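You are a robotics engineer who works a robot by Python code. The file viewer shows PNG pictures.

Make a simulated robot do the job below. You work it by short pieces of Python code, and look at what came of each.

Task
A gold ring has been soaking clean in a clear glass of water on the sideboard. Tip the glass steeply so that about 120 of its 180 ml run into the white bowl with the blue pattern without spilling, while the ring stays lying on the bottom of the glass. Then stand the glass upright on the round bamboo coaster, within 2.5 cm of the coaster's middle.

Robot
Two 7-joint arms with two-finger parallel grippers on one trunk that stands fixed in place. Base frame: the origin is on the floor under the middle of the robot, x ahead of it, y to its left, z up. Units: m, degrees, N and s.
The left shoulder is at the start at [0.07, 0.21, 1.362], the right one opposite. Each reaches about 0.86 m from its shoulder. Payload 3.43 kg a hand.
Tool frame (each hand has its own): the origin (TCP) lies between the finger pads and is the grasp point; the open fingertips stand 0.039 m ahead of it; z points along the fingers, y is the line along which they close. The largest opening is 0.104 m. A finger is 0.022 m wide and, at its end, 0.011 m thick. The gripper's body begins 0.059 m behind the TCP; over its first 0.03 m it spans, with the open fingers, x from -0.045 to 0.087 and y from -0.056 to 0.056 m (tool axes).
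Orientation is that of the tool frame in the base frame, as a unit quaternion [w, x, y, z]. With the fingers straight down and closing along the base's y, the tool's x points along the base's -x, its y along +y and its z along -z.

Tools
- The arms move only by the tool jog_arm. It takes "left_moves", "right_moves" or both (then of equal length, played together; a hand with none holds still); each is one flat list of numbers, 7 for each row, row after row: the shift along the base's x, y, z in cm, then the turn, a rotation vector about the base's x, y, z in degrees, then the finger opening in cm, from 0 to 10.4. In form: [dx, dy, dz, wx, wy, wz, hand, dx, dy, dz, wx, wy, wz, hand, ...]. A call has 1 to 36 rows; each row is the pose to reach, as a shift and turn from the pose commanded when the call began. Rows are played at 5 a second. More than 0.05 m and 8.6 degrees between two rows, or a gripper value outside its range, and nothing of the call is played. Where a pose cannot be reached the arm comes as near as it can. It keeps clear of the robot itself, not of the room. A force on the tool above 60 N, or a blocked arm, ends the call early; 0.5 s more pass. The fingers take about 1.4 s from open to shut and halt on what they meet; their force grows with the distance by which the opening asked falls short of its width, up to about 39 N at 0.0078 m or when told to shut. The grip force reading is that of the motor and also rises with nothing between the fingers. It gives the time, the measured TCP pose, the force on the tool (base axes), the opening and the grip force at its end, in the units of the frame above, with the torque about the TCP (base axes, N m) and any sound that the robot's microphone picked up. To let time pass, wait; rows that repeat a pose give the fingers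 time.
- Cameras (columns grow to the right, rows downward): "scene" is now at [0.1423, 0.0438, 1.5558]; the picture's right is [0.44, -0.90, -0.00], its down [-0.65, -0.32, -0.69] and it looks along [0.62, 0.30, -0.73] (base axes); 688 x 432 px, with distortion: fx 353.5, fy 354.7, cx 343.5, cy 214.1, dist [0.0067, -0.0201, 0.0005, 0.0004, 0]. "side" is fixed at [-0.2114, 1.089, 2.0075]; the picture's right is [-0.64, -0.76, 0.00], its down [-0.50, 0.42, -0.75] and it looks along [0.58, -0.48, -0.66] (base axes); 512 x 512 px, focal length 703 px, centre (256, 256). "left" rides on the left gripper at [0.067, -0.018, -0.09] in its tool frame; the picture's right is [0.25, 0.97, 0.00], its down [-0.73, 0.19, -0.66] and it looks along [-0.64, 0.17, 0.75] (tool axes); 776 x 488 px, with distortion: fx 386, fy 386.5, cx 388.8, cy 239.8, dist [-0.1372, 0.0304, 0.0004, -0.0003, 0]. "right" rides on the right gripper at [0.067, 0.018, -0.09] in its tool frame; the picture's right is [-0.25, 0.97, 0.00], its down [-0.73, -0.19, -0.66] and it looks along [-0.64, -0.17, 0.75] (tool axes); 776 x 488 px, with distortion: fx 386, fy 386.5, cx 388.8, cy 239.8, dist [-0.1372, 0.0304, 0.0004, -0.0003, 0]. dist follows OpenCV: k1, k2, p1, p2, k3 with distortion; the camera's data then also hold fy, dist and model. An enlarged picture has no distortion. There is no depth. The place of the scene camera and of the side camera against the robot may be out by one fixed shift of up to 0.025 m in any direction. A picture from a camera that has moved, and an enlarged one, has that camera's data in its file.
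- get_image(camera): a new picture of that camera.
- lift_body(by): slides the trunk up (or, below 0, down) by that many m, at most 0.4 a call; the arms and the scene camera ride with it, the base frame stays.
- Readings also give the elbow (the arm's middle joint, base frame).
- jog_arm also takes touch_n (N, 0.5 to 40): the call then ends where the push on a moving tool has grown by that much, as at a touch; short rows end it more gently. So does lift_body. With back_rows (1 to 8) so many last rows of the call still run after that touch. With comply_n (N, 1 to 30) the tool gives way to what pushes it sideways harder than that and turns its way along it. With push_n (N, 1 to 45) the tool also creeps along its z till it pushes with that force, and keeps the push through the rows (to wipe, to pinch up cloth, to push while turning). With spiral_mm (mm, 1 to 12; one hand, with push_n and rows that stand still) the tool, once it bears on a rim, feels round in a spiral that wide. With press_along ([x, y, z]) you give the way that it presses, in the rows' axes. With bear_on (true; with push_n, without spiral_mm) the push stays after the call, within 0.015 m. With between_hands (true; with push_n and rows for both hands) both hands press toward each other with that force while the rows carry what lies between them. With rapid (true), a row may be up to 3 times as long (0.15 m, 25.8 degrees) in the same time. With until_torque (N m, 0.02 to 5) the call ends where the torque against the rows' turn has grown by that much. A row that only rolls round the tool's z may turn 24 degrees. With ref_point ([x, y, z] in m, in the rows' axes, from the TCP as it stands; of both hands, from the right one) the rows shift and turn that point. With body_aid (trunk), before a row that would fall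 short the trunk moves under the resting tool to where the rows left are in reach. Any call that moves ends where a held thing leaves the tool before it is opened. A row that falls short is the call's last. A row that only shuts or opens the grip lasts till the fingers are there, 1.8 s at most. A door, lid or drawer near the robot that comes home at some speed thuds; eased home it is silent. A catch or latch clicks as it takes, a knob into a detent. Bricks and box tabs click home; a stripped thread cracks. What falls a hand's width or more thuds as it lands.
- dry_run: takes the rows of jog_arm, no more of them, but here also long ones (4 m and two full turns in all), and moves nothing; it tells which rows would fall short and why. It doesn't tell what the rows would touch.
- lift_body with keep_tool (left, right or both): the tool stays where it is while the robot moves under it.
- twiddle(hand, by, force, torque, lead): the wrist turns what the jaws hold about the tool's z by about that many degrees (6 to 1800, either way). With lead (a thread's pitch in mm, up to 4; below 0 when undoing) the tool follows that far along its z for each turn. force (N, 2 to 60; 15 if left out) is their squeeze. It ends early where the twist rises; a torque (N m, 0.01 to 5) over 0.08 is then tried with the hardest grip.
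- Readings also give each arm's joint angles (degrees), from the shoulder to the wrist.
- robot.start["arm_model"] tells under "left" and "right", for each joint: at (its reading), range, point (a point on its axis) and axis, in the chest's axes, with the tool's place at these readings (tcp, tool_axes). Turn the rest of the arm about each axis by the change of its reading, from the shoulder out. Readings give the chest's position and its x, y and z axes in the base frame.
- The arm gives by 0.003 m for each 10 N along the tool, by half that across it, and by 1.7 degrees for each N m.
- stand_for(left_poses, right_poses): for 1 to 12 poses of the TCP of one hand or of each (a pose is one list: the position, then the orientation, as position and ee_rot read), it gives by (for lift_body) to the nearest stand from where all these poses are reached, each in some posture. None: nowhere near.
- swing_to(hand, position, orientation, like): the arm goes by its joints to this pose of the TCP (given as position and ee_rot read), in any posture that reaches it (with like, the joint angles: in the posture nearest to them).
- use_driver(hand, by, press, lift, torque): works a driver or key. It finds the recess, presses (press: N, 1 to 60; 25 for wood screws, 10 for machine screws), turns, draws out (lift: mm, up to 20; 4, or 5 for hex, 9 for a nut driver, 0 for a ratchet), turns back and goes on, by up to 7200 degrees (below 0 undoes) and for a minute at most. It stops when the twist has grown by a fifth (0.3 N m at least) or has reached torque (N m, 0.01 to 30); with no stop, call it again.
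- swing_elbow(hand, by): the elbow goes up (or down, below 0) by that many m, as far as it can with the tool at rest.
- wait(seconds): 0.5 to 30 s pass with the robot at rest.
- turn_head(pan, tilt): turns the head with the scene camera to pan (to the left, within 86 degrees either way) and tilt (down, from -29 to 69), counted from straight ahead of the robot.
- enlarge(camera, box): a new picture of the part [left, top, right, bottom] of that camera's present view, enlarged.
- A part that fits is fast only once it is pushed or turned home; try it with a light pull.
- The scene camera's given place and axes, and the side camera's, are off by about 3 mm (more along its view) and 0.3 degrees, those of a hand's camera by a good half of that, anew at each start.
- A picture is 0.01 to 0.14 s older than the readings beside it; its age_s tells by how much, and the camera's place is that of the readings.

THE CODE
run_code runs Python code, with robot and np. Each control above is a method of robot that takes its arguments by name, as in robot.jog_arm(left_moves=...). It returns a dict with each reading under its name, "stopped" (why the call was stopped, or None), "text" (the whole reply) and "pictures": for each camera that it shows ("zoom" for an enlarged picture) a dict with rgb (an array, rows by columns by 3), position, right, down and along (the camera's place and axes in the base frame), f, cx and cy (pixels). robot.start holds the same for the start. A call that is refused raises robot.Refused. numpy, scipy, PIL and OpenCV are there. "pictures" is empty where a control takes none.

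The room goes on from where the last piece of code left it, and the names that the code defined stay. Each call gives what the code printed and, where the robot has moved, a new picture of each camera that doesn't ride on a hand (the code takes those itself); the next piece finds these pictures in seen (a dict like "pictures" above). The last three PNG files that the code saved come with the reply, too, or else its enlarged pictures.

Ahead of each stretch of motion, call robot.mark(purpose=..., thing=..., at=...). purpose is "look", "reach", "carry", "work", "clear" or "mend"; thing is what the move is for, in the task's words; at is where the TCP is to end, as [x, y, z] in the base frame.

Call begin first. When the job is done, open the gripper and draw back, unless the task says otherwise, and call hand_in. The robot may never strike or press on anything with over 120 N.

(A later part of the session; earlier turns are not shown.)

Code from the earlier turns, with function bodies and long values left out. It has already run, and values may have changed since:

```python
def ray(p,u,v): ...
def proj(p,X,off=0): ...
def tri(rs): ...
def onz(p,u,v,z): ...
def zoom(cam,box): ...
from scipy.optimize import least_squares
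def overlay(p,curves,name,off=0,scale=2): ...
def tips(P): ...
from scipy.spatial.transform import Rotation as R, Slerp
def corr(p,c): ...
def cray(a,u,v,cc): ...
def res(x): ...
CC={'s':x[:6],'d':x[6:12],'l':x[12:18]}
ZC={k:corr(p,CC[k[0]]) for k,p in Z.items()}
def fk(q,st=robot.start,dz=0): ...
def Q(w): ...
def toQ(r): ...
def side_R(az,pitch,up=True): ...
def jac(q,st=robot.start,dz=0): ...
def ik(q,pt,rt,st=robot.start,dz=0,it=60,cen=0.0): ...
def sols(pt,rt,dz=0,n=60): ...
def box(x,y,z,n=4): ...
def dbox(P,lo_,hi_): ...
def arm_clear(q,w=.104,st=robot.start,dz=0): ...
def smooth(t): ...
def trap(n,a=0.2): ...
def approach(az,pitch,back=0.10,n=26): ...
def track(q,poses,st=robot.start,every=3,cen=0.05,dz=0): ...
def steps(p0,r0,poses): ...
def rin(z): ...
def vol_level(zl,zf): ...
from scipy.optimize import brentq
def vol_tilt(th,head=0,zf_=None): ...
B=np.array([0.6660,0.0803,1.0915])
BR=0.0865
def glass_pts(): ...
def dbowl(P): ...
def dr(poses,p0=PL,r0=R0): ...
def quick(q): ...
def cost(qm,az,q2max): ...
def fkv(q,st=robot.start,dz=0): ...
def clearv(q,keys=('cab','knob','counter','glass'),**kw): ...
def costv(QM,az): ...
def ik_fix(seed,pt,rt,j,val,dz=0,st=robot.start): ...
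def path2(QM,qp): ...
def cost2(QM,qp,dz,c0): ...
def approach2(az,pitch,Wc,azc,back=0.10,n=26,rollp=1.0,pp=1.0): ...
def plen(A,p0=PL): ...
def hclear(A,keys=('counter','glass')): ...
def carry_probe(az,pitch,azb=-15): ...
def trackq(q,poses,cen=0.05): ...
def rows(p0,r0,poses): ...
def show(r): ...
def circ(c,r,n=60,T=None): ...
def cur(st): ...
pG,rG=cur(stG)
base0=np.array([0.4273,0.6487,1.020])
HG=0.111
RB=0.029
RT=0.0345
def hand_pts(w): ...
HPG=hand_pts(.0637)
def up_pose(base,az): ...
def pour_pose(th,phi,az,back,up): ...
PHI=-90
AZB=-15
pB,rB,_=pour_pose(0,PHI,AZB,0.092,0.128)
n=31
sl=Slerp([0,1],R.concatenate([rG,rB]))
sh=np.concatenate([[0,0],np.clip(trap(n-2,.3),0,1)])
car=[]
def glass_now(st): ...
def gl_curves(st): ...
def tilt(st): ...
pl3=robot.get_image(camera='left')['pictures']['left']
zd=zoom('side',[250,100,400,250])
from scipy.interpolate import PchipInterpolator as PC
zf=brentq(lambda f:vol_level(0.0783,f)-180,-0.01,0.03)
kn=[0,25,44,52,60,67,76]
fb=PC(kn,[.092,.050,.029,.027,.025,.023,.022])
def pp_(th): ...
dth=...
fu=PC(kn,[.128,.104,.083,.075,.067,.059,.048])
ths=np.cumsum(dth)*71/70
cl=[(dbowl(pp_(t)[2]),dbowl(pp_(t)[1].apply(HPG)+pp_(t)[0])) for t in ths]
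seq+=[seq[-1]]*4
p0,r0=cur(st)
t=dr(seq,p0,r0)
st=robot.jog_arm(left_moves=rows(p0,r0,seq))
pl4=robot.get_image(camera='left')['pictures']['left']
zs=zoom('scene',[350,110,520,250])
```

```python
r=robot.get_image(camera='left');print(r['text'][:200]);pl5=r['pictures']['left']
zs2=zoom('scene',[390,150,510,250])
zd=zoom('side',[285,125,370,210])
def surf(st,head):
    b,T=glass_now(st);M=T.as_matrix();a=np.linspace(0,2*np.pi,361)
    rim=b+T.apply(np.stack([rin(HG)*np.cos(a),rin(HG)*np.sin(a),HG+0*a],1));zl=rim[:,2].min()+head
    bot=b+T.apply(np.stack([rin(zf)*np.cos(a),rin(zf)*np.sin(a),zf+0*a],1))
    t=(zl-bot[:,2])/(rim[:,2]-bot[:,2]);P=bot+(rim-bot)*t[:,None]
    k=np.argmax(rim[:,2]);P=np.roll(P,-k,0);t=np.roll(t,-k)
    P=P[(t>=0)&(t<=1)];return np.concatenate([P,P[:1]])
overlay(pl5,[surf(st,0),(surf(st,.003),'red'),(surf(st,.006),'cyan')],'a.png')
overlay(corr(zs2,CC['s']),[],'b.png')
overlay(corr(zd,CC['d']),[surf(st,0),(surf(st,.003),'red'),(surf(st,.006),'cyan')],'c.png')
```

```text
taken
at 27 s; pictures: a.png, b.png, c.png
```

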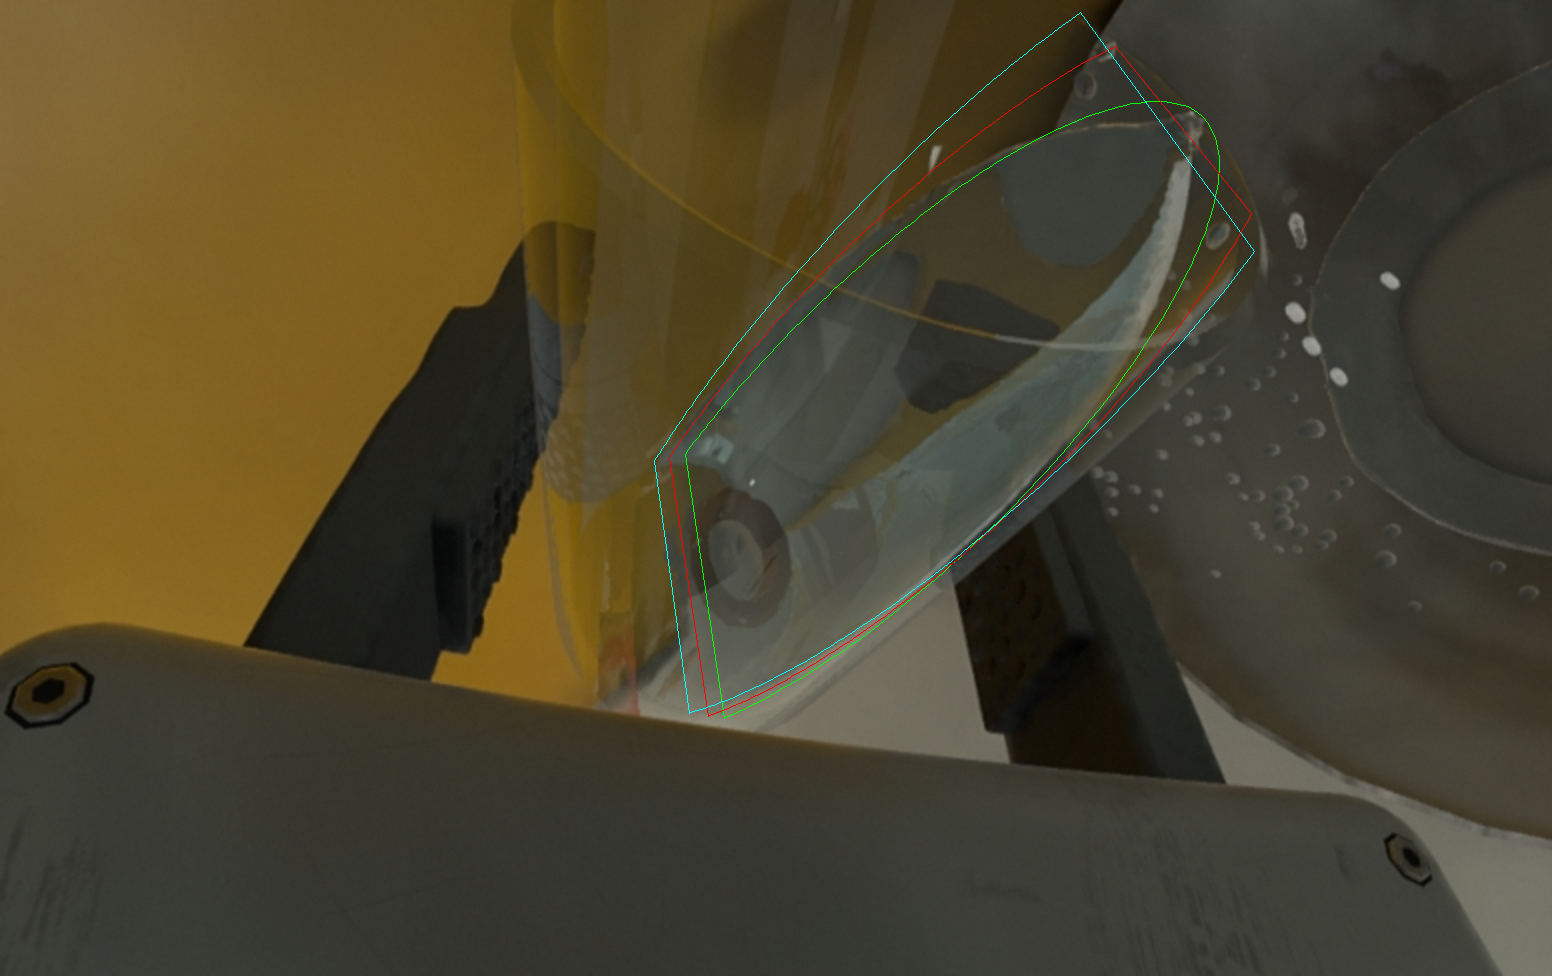

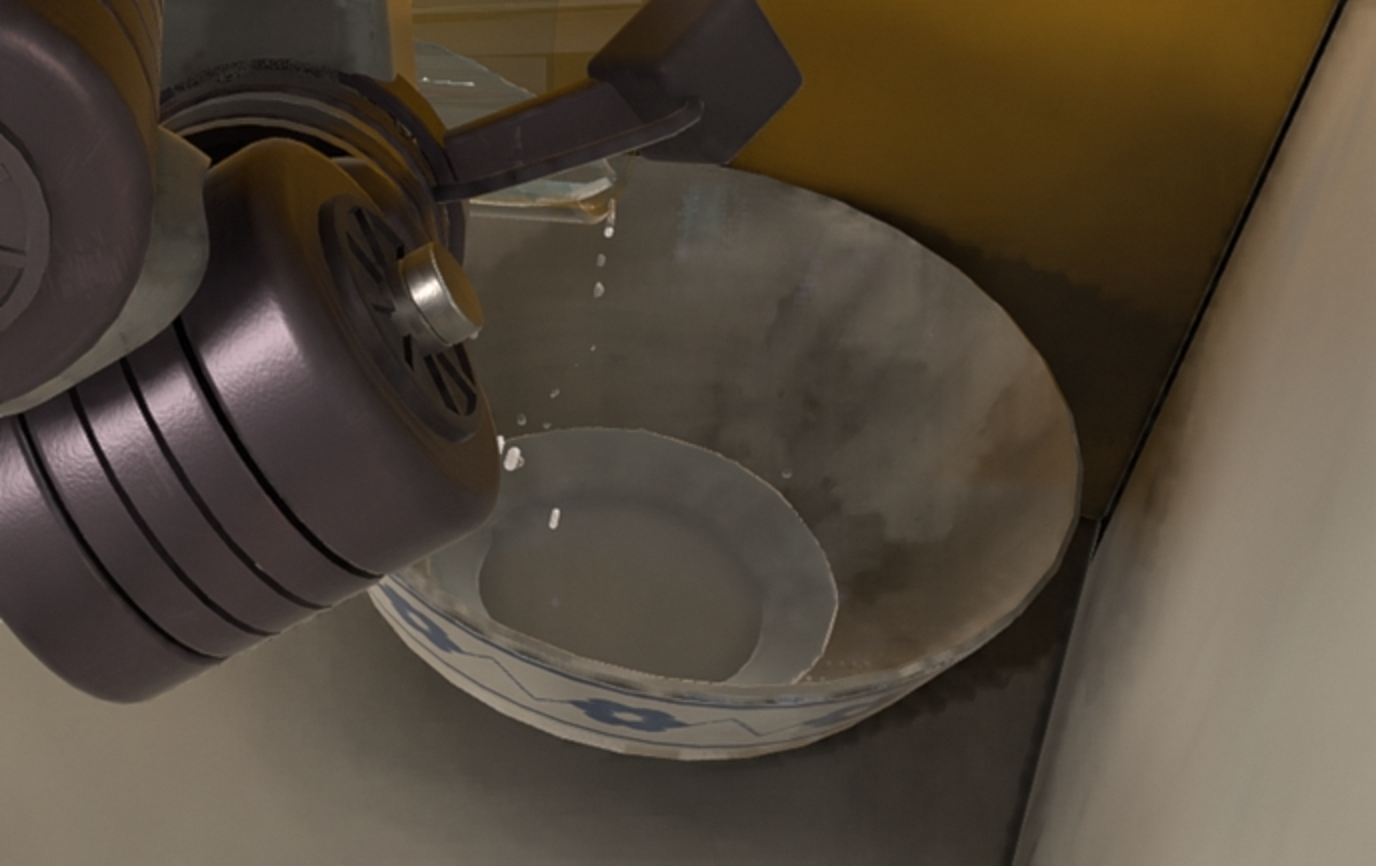

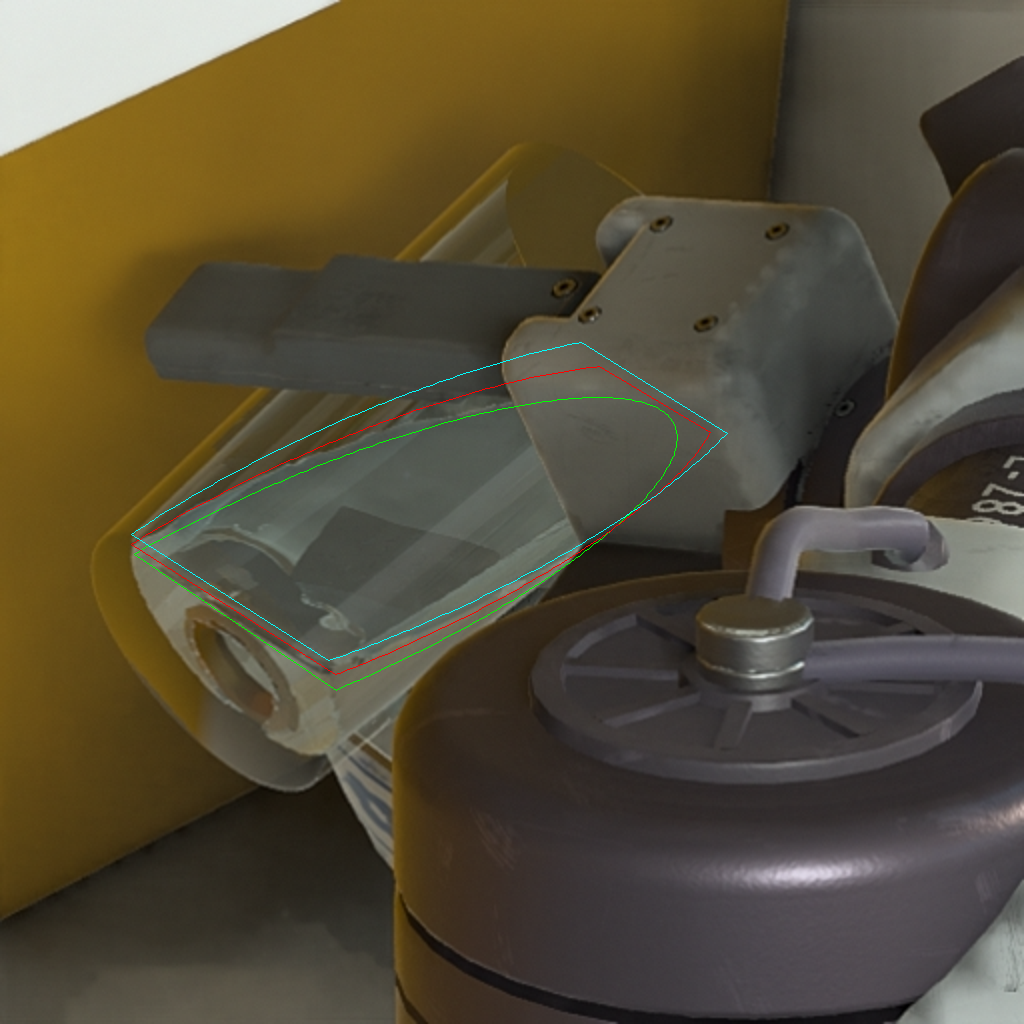

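```python
def fitc(obs,x0,fixc=None):
    def f(c):
        r=[]
        for p,pts in obs:
            for u,v in pts:
                X=onz(p,u,v,c[2]);r.append(np.linalg.norm(X[:2]-c[:2])-c[3])
        if fixc is not None: r+=list((c[:2]-fixc)*3)
        return np.array(r)*1000
    s=least_squares(f,x0);return s.x.round(4),np.sqrt(np.mean(s.fun**2)).round(2)
h2=lambda P:[((u+.5)/2-.5,(v+.5)/2-.5) for u,v in P]
zs2c=corr(zs2,CC['s'])
ws=h2([(510,438),(560,429),(640,430),(700,446),(740,464),(785,497),(820,545),(837,600),(826,645),(800,680)])
wl=h2([(1545,63),(1490,85),(1440,116),(1380,170),(1335,230),(1311,305),(1318,365),(1340,440),(1395,500),(1470,538),(1545,553)])
print('water',fitc([(zs2c,ws),(pl5,wl)],[.667,.08,1.05,.05]),fitc([(zs2c,ws)],[.667,.08,1.05,.05],np.array([.6674,.0803])),fitc([(pl5,wl)],[.667,.08,1.05,.05],np.array([.6664,.0803])))
overlay(ZC['s_bowl'],[circ([.6674,.0803,1.028],.032)],'b.png')
pl6=robot.get_image(camera='left')['pictures']['left'];overlay(pl6,[surf(st,0),(surf(st,.003),'red')],'a.png')
zs3=zoom('scene',[390,150,510,250]);overlay(corr(zs3,CC['s']),[circ([.6674,.0803,1.0915],BR)],'c.png')
```

```text
water (array([0.667 , 0.0807, 1.0371, 0.0483]), np.float64(0.44)) (array([0.6674, 0.0803, 1.0372, 0.0478]), np.float64(0.27)) (array([0.6664, 0.0804, 1.038 , 0.0484]), np.float64(0.49))
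at 31 s; pictures: b.png, a.png, c.png
```

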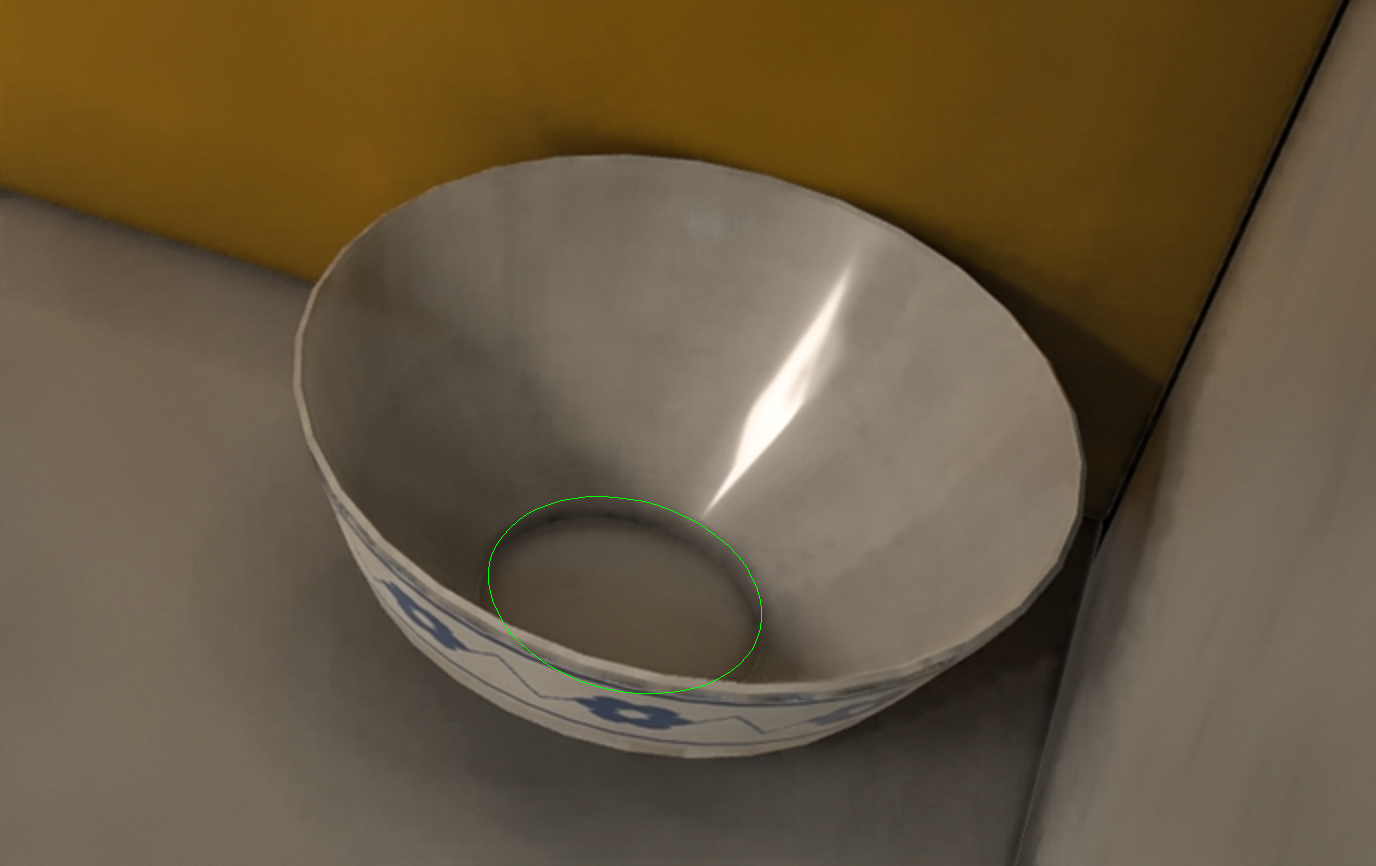

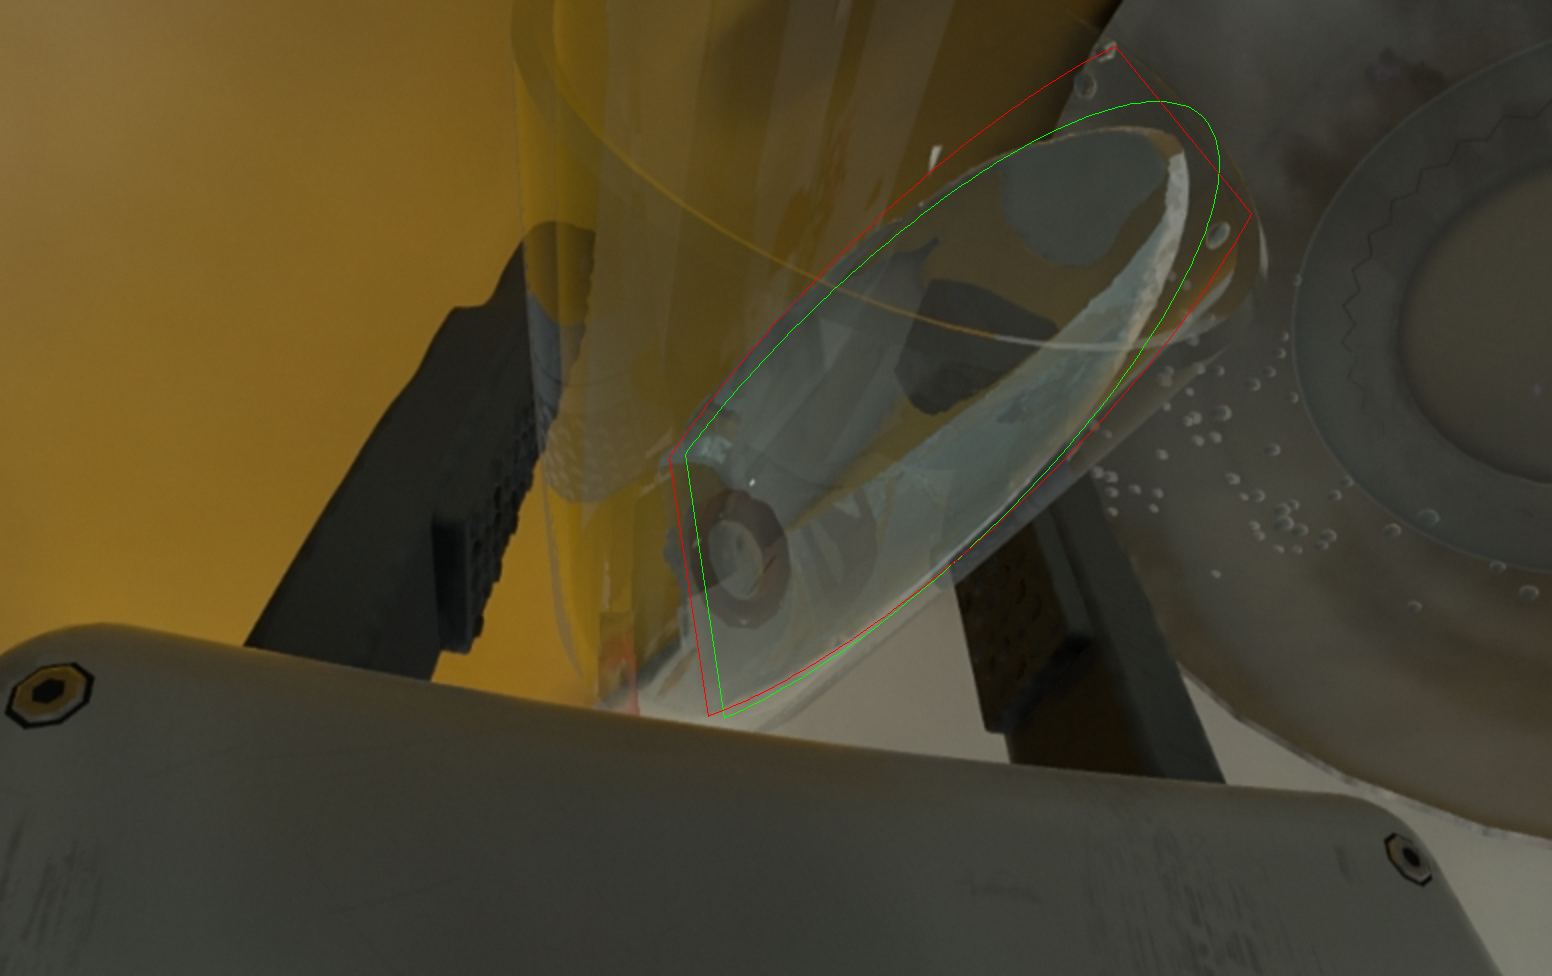

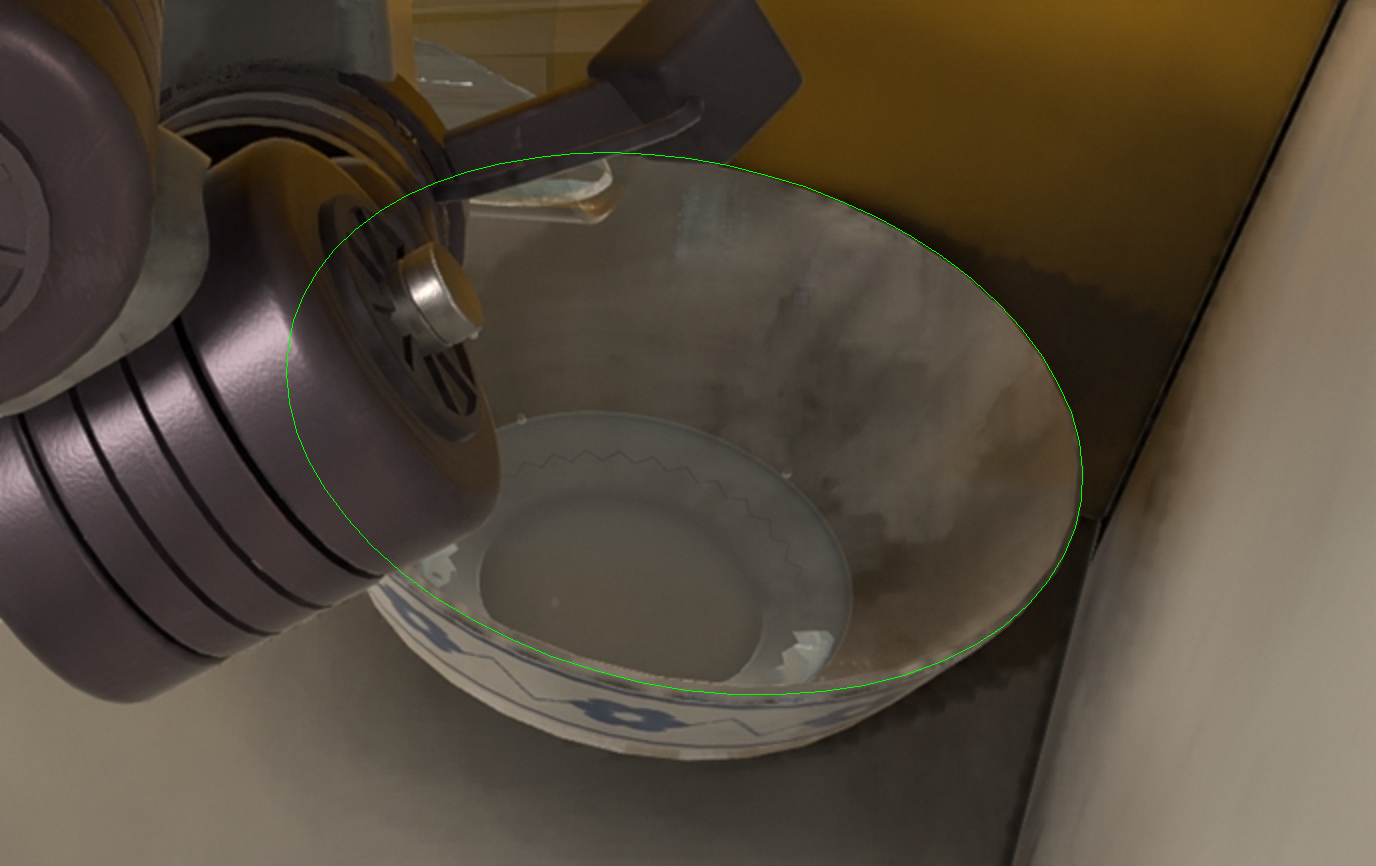

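```python
zs3c=corr(zs3,CC['s'])
ws=h2([(500,428),(545,415),(595,411),(660,418),(720,438),(780,474),(820,514),(845,560),(852,600),(843,645),(822,678)])
wl=h2([(1545,43),(1480,66),(1420,104),(1360,160),(1315,225),(1293,310),(1302,385),(1340,460),(1400,520),(1470,556),(1545,572)])
w=fitc([(zs3c,ws),(pl6,wl)],[.667,.08,1.05,.05]);print(w,fitc([(zs3c,ws)],[.667,.08,1.05,.05],np.array([.6674,.0803])))
bs=h2([(484,590),(500,550),(545,522),(600,513),(660,525),(715,556),(750,598),(760,635),(750,668)])
b=fitc([(ZC['s_bowl'],bs)],[.667,.08,1.025,.03],np.array([.6674,.0803]));print(b)
h=w[0][2]-b[0][2];r1=b[0][3];r2=w[0][3];print(h,np.pi*h*(r1*r1+r1*r2+r2*r2)/3*1e6)
pl7=robot.get_image(camera='left')['pictures']['left'];overlay(pl7,[surf(st,0),(surf(st,.002),'red'),circ(w[0][:3],w[0][3])],'a.png')
overlay(ZC['s_bowl'],[circ(b[0][:3],b[0][3])],'b.png')
zd=zoom('side',[285,125,370,210]);overlay(corr(zd,CC['d']),[surf(st,0),(surf(st,.002),'red')]+gl_curves(st),'c.png')
print([vol_tilt(tilt(st),h) for h in (0,.001,.002)])
```

```text
(array([0.668 , 0.0807, 1.0378, 0.0517]), np.float64(0.43)) (array([0.6674, 0.0803, 1.0389, 0.0511]), np.float64(0.24))
(array([0.6674, 0.0802, 1.0215, 0.0325]), np.float64(0.25))
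0.01629999999999998 92.33460937191792
[np.float64(59.375706080960654), np.float64(64.4156454234277), np.float64(69.62134426573394)]
at 35 s; pictures: a.png, b.png, c.png
```

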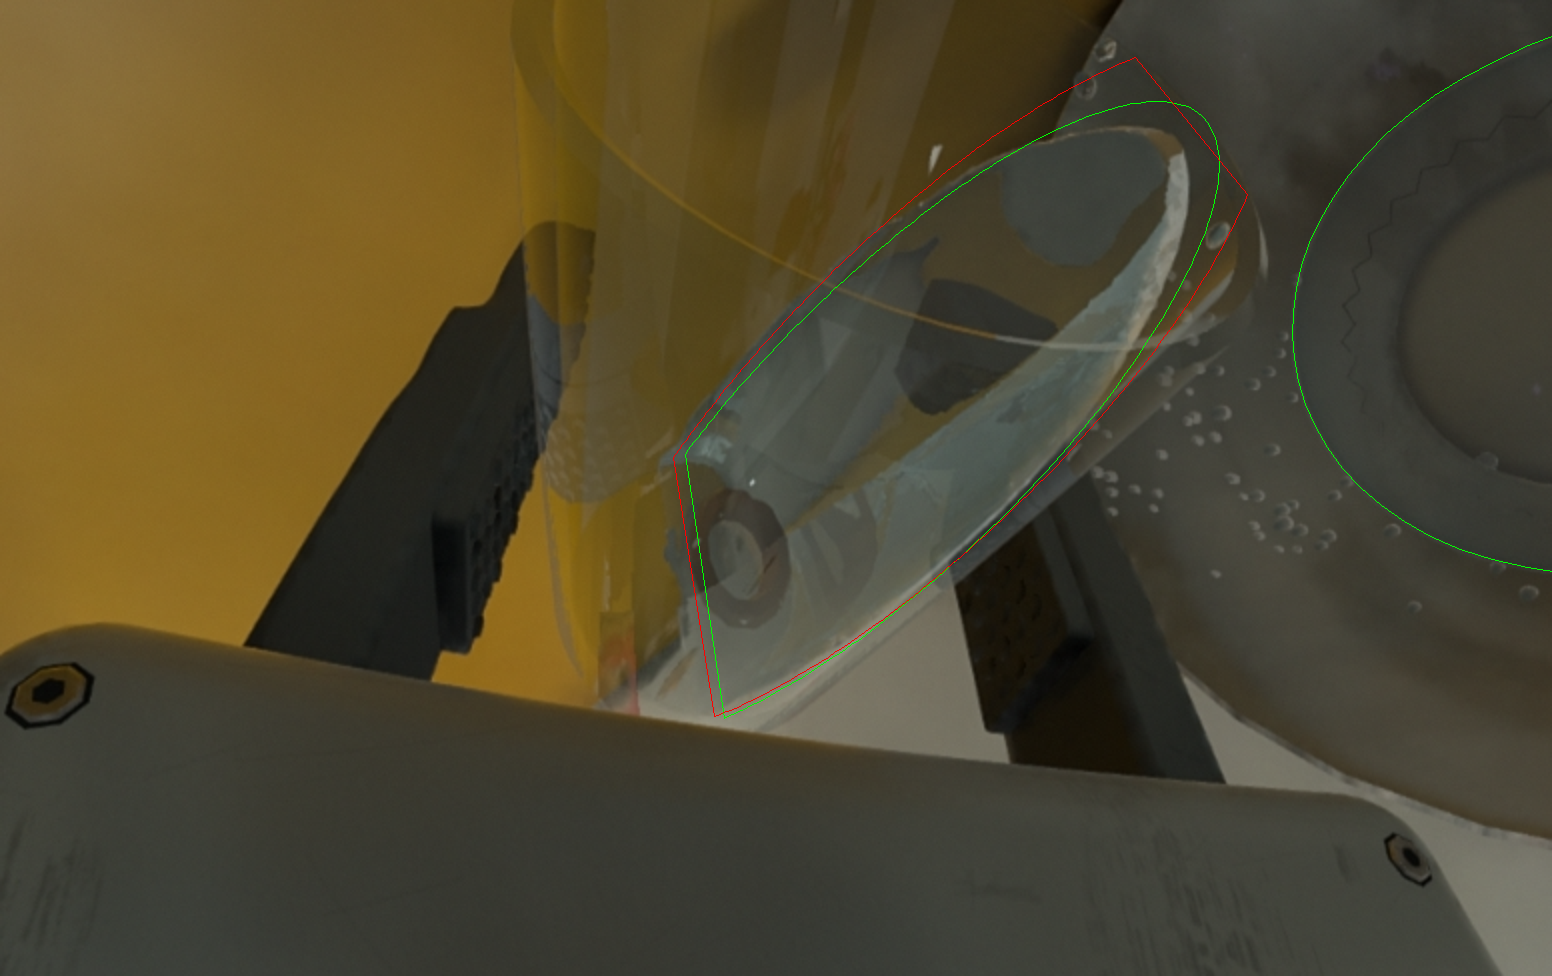

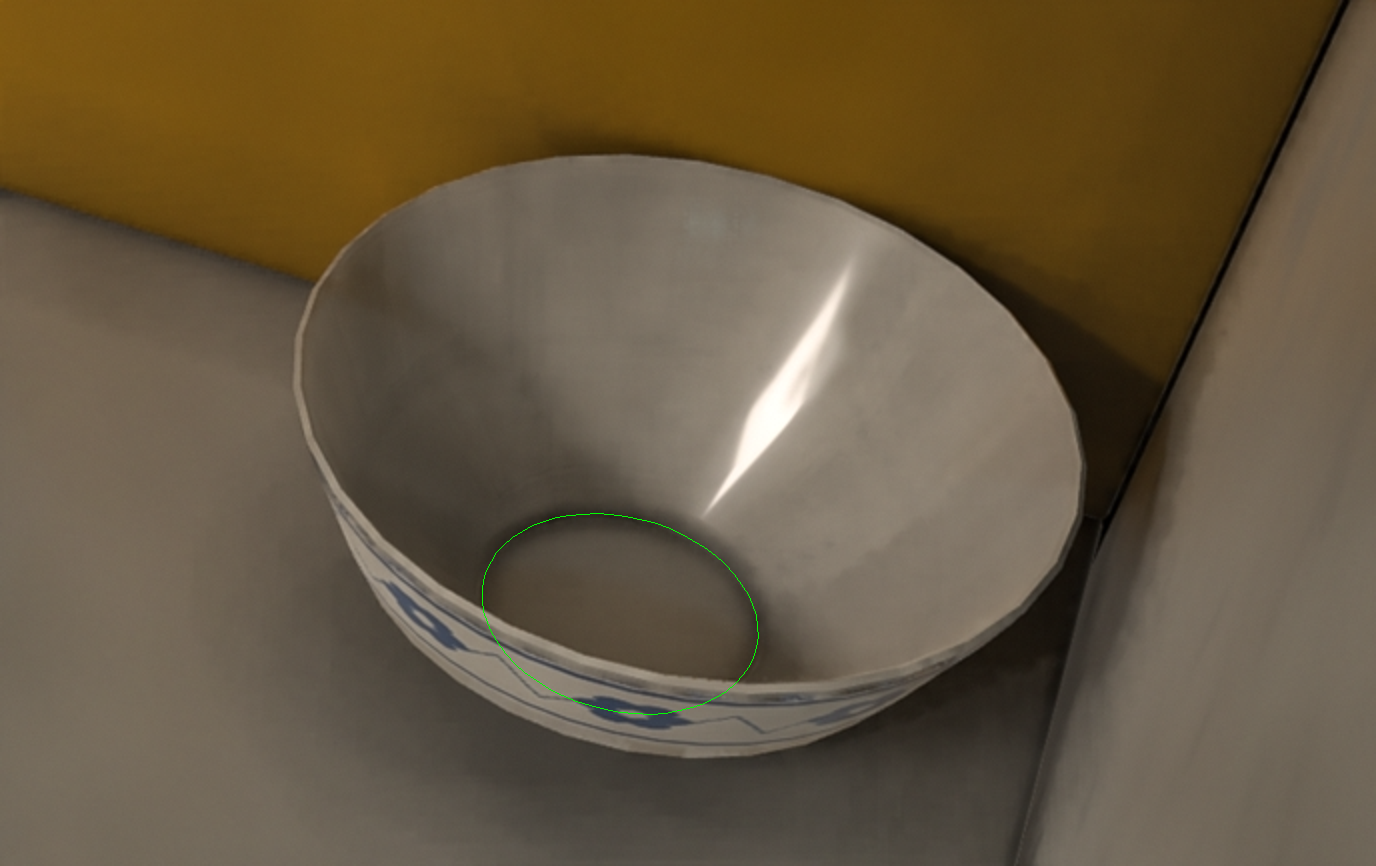

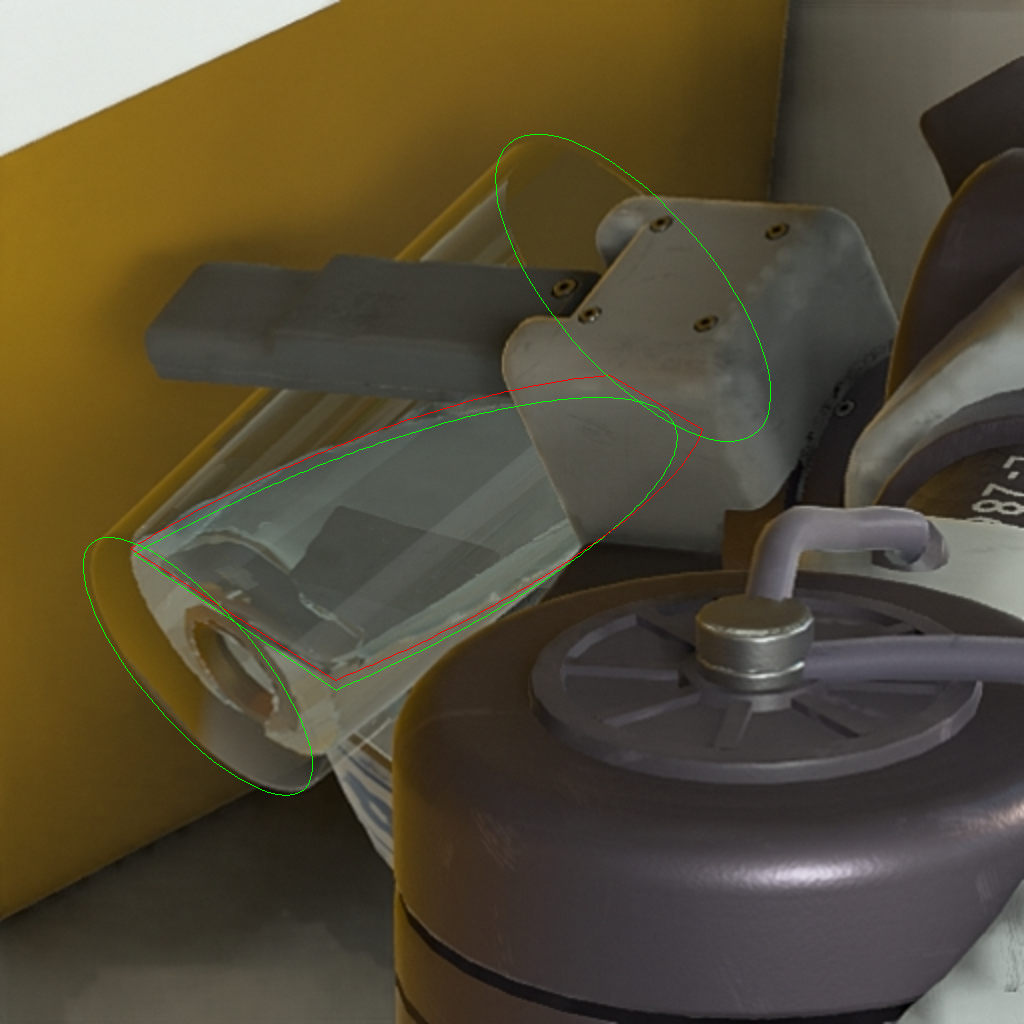

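```python
def tp(t): return pour_pose(71+2.2*t,PHI,AZB,float(fb(71))-0.010*t,float(fu(71))-0.000*t)
print([(round(dbowl(tp(t)[2]),4),round(dbowl(tp(t)[1].apply(HPG)+tp(t)[0]),4),(tp(t)[1].apply(HPG)+tp(t)[0])[:,1].min().round(3)) for t in (0,.5,1)])
assert dbowl(tp(1)[1].apply(HPG)+tp(1)[0])>0.010
seq=[tp(t)[:2]+(5.5,) for t in (.08,.28,.55,.8,.95,1)];seq+=[seq[-1]]*8
p0,r0=cur(st)
t=dr(seq,p0,r0);assert 'every row' in t
robot.mark(purpose='work',thing='glass of water',at=[float(v) for v in seq[-1][0]])
st=robot.jog_arm(left_moves=rows(p0,r0,seq));show(st);print('tilt',tilt(st),st.get('left_mean force'))
pl8=robot.get_image(camera='left')['pictures']['left'];zs4=zoom('scene',[390,150,510,250])
overlay(pl8,[circ(w[0][:3],w[0][3])],'a.png');overlay(corr(zs4,CC['s']),[circ([.6674,.0803,1.0389],.0511)],'c.png')
```

```text
[(np.float64(0.0343), np.float64(0.0135), np.float64(0.056)), (np.float64(0.0344), np.float64(0.0136), np.float64(0.05)), (np.float64(0.0348), np.float64(0.0145), np.float64(0.043))]
{'stopped': None, 't': 40.6, 'left_position': [0.668, 0.1578, 1.1614], 'left_ee_rot': [-0.407, 0.679, -0.441, 0.423], 'left_wrist_force': [0.2, 0.5, -2.1], 'left_ft_torque': [-0.03, -0.02, -0.01], 'left_width': 0.0637, 'left_grasp_force': 37.2, 'left_joint angles': [78.9, 32.8, -90.1, 105.8, -46.3, -80.4, -118.8], 'left_elbow': [0.3778, 0.3774, 1.3023], 'chest position': [0.0068, 0.0005, 1.3622]}
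tilt 73.28773051048782 [0.03, 0.01, -2.4]
at 41 s; pictures: scene, side, a.png, c.png
```

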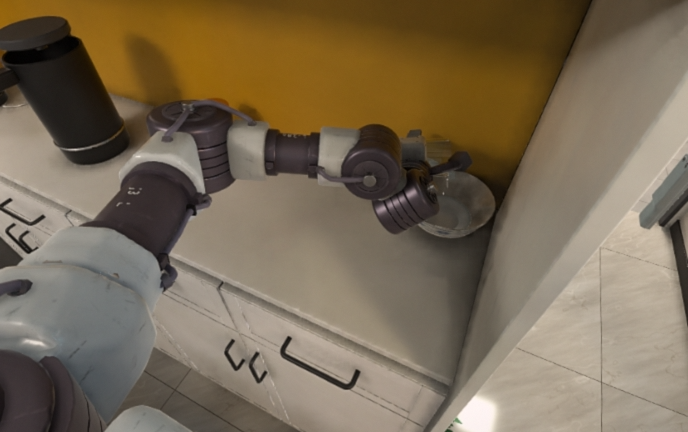

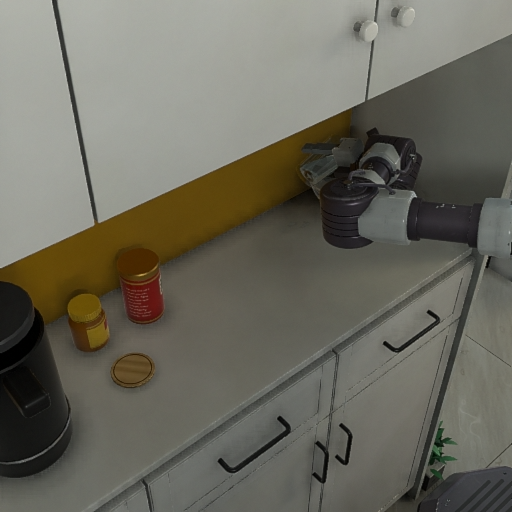

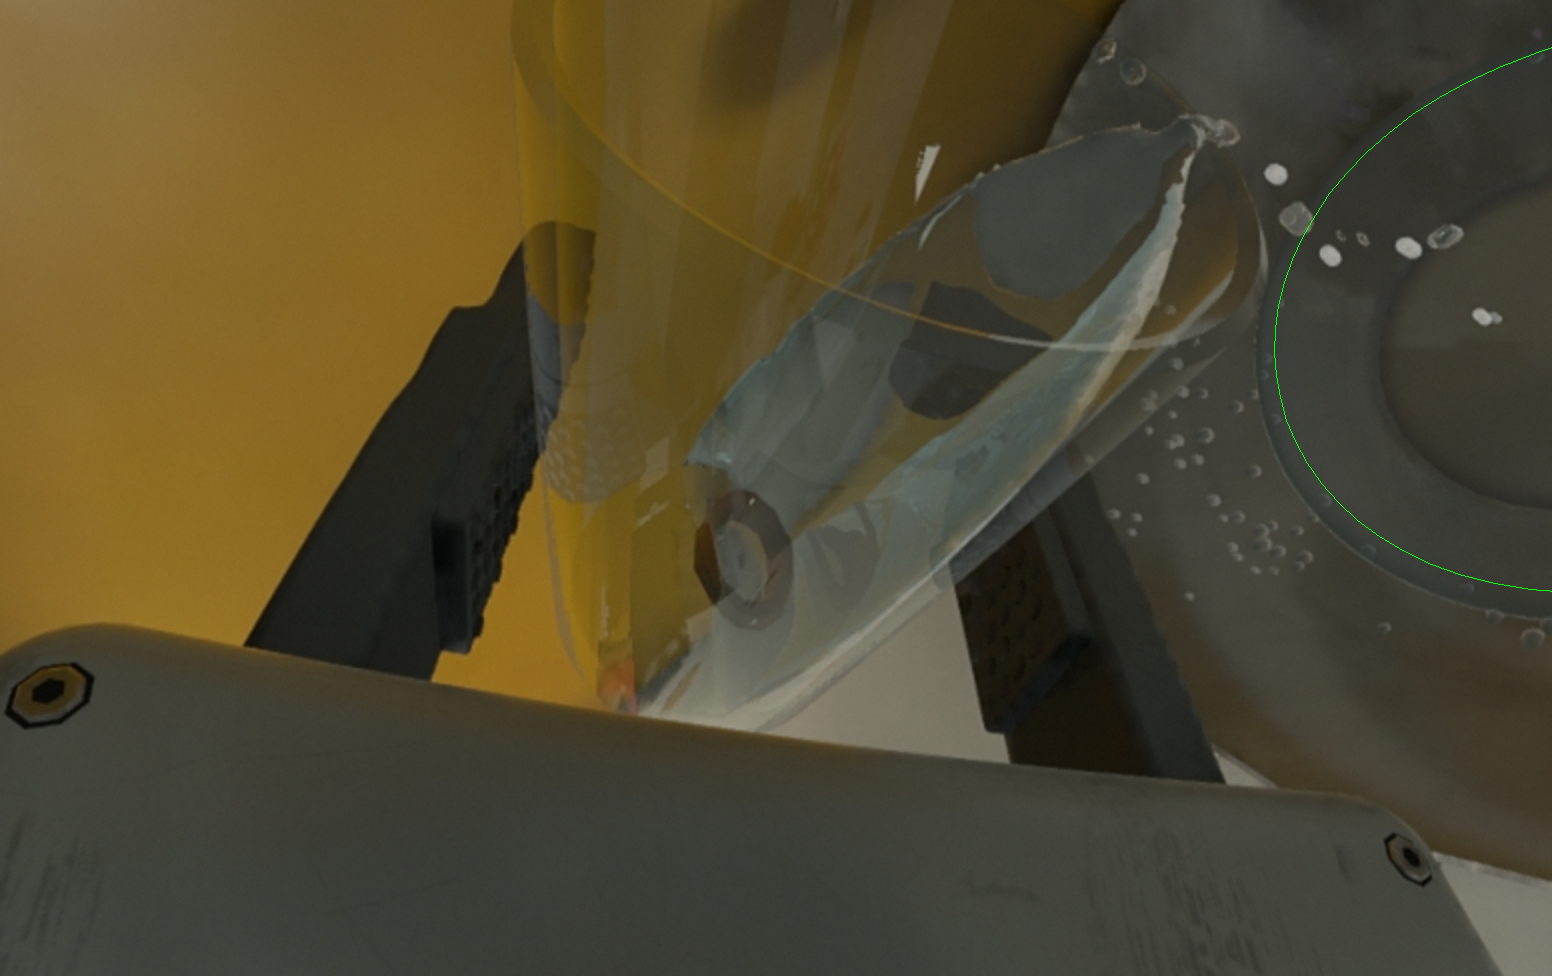

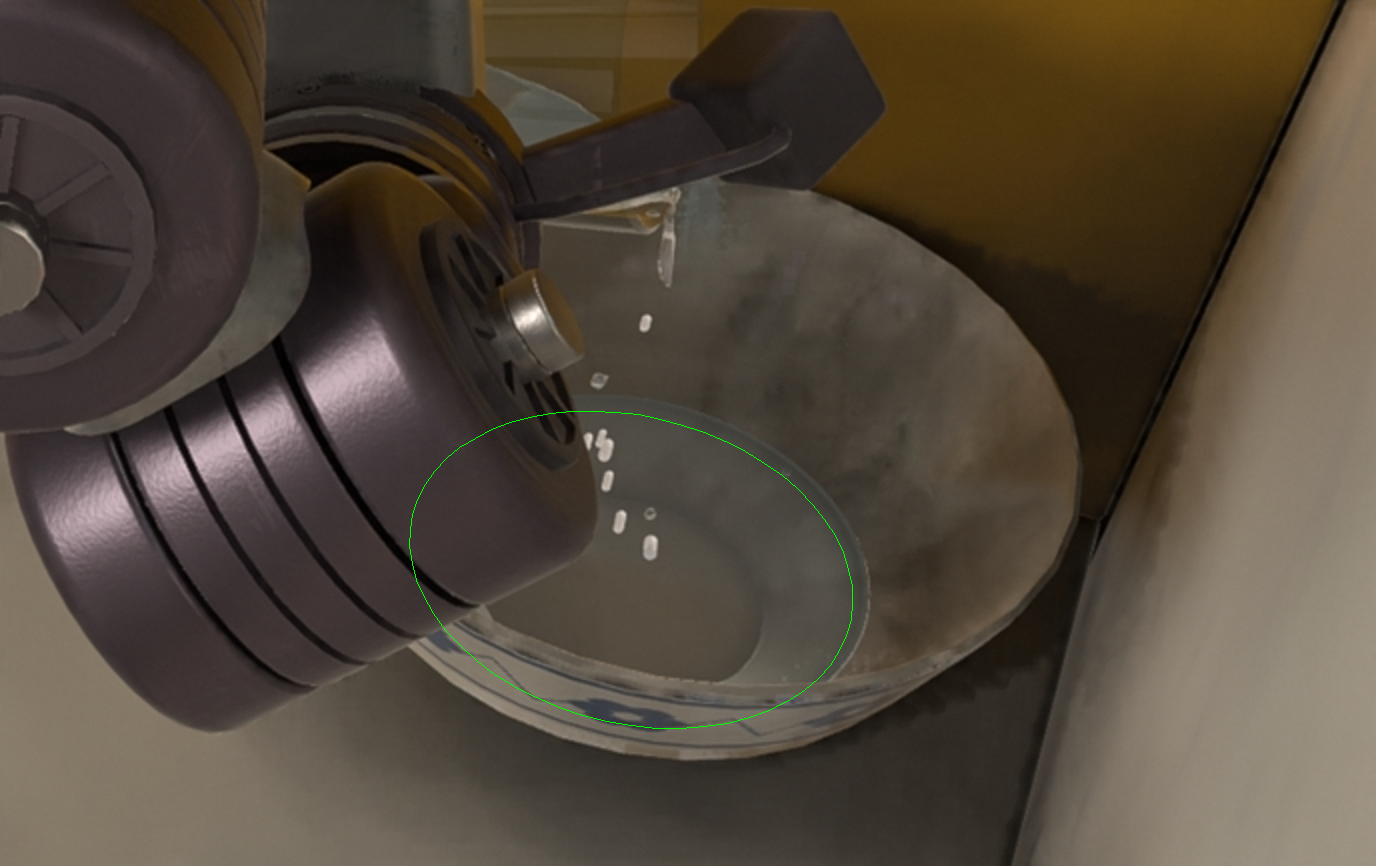

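```python
def bp(th):
    k=min(th,71);e=(th/73.2)**2
    return pour_pose(th,PHI,AZB,float(fb(k))-0.010*e,float(fu(k))+0.002*np.sin(np.pi*th/73.2))
thb=73.2*(1-np.clip(trap(20,.25),0,1))
print(np.min([(dbowl(bp(t)[2]),dbowl(bp(t)[1].apply(HPG)+bp(t)[0])) for t in thb],0))
seq=[bp(t)[:2]+(5.5,) for t in thb]
p0,r0=cur(st)
t=dr(seq,p0,r0);assert 'every row' in t
robot.mark(purpose='work',thing='glass of water',at=[float(v) for v in seq[-1][0]])
st=robot.jog_arm(left_moves=rows(p0,r0,seq));show(st);print('tilt',tilt(st))
```

```text
[0.0151365  0.01232124]
{'stopped': None, 't': 48.1, 'left_position': [0.6667, 0.2063, 1.1612], 'left_ee_rot': [0.079, 0.787, -0.103, 0.603], 'left_wrist_force': [-0.2, 0.0, -1.5], 'left_ft_torque': [-0.02, 0.01, 0.03], 'left_width': 0.0637, 'left_grasp_force': 37.7, 'left_joint angles': [74.7, 54.1, -98.3, 108.5, 9.9, -39.9, -97.3], 'left_elbow': [0.2946, 0.4802, 1.3002], 'chest position': [0.0069, 0.0005, 1.3619]}
tilt 0.07422908193786486
at 48 s; pictures: scene, side
```

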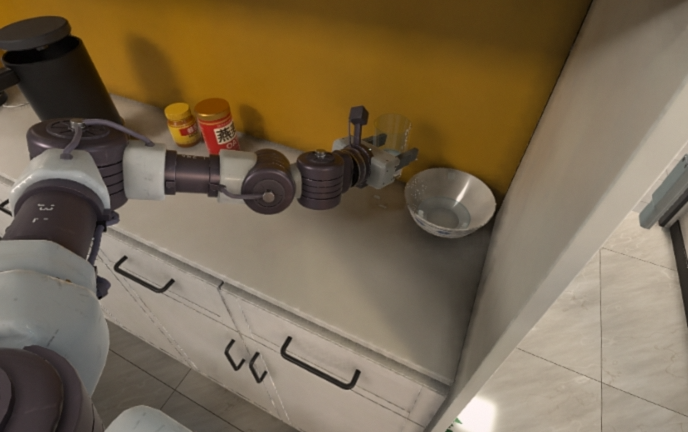

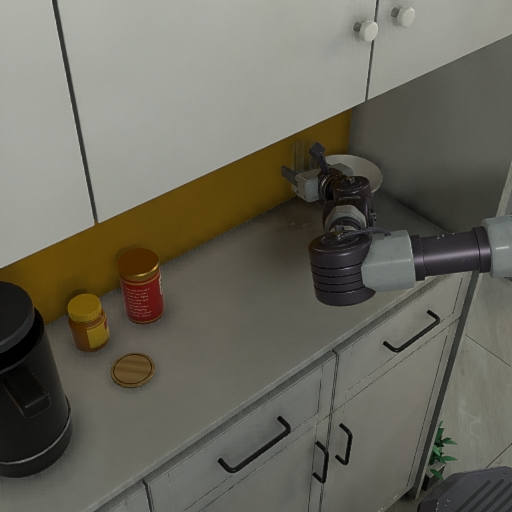

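```python
def lev(v): return brentq(lambda z:vol_level(z,zf)-v,zf,HG)
def levs(st):
    b,T=glass_now(st)
    return [(circ(b+T.apply([0,0,lev(v)]),rin(lev(v))),c) for v,c in ((50,'red'),(60,'lime'),(70,'cyan'))]
pl9=robot.get_image(camera='left')['pictures']['left'];overlay(pl9,levs(st),'a.png')
zd=zoom('side',[265,125,350,210]);overlay(corr(zd,CC['d']),[],'b.png')
zs=zoom('scene',[340,100,520,250]);overlay(corr(zs,CC['s']),[],'c.png')
```

```text
at 48 s; pictures: a.png, b.png, c.png
```

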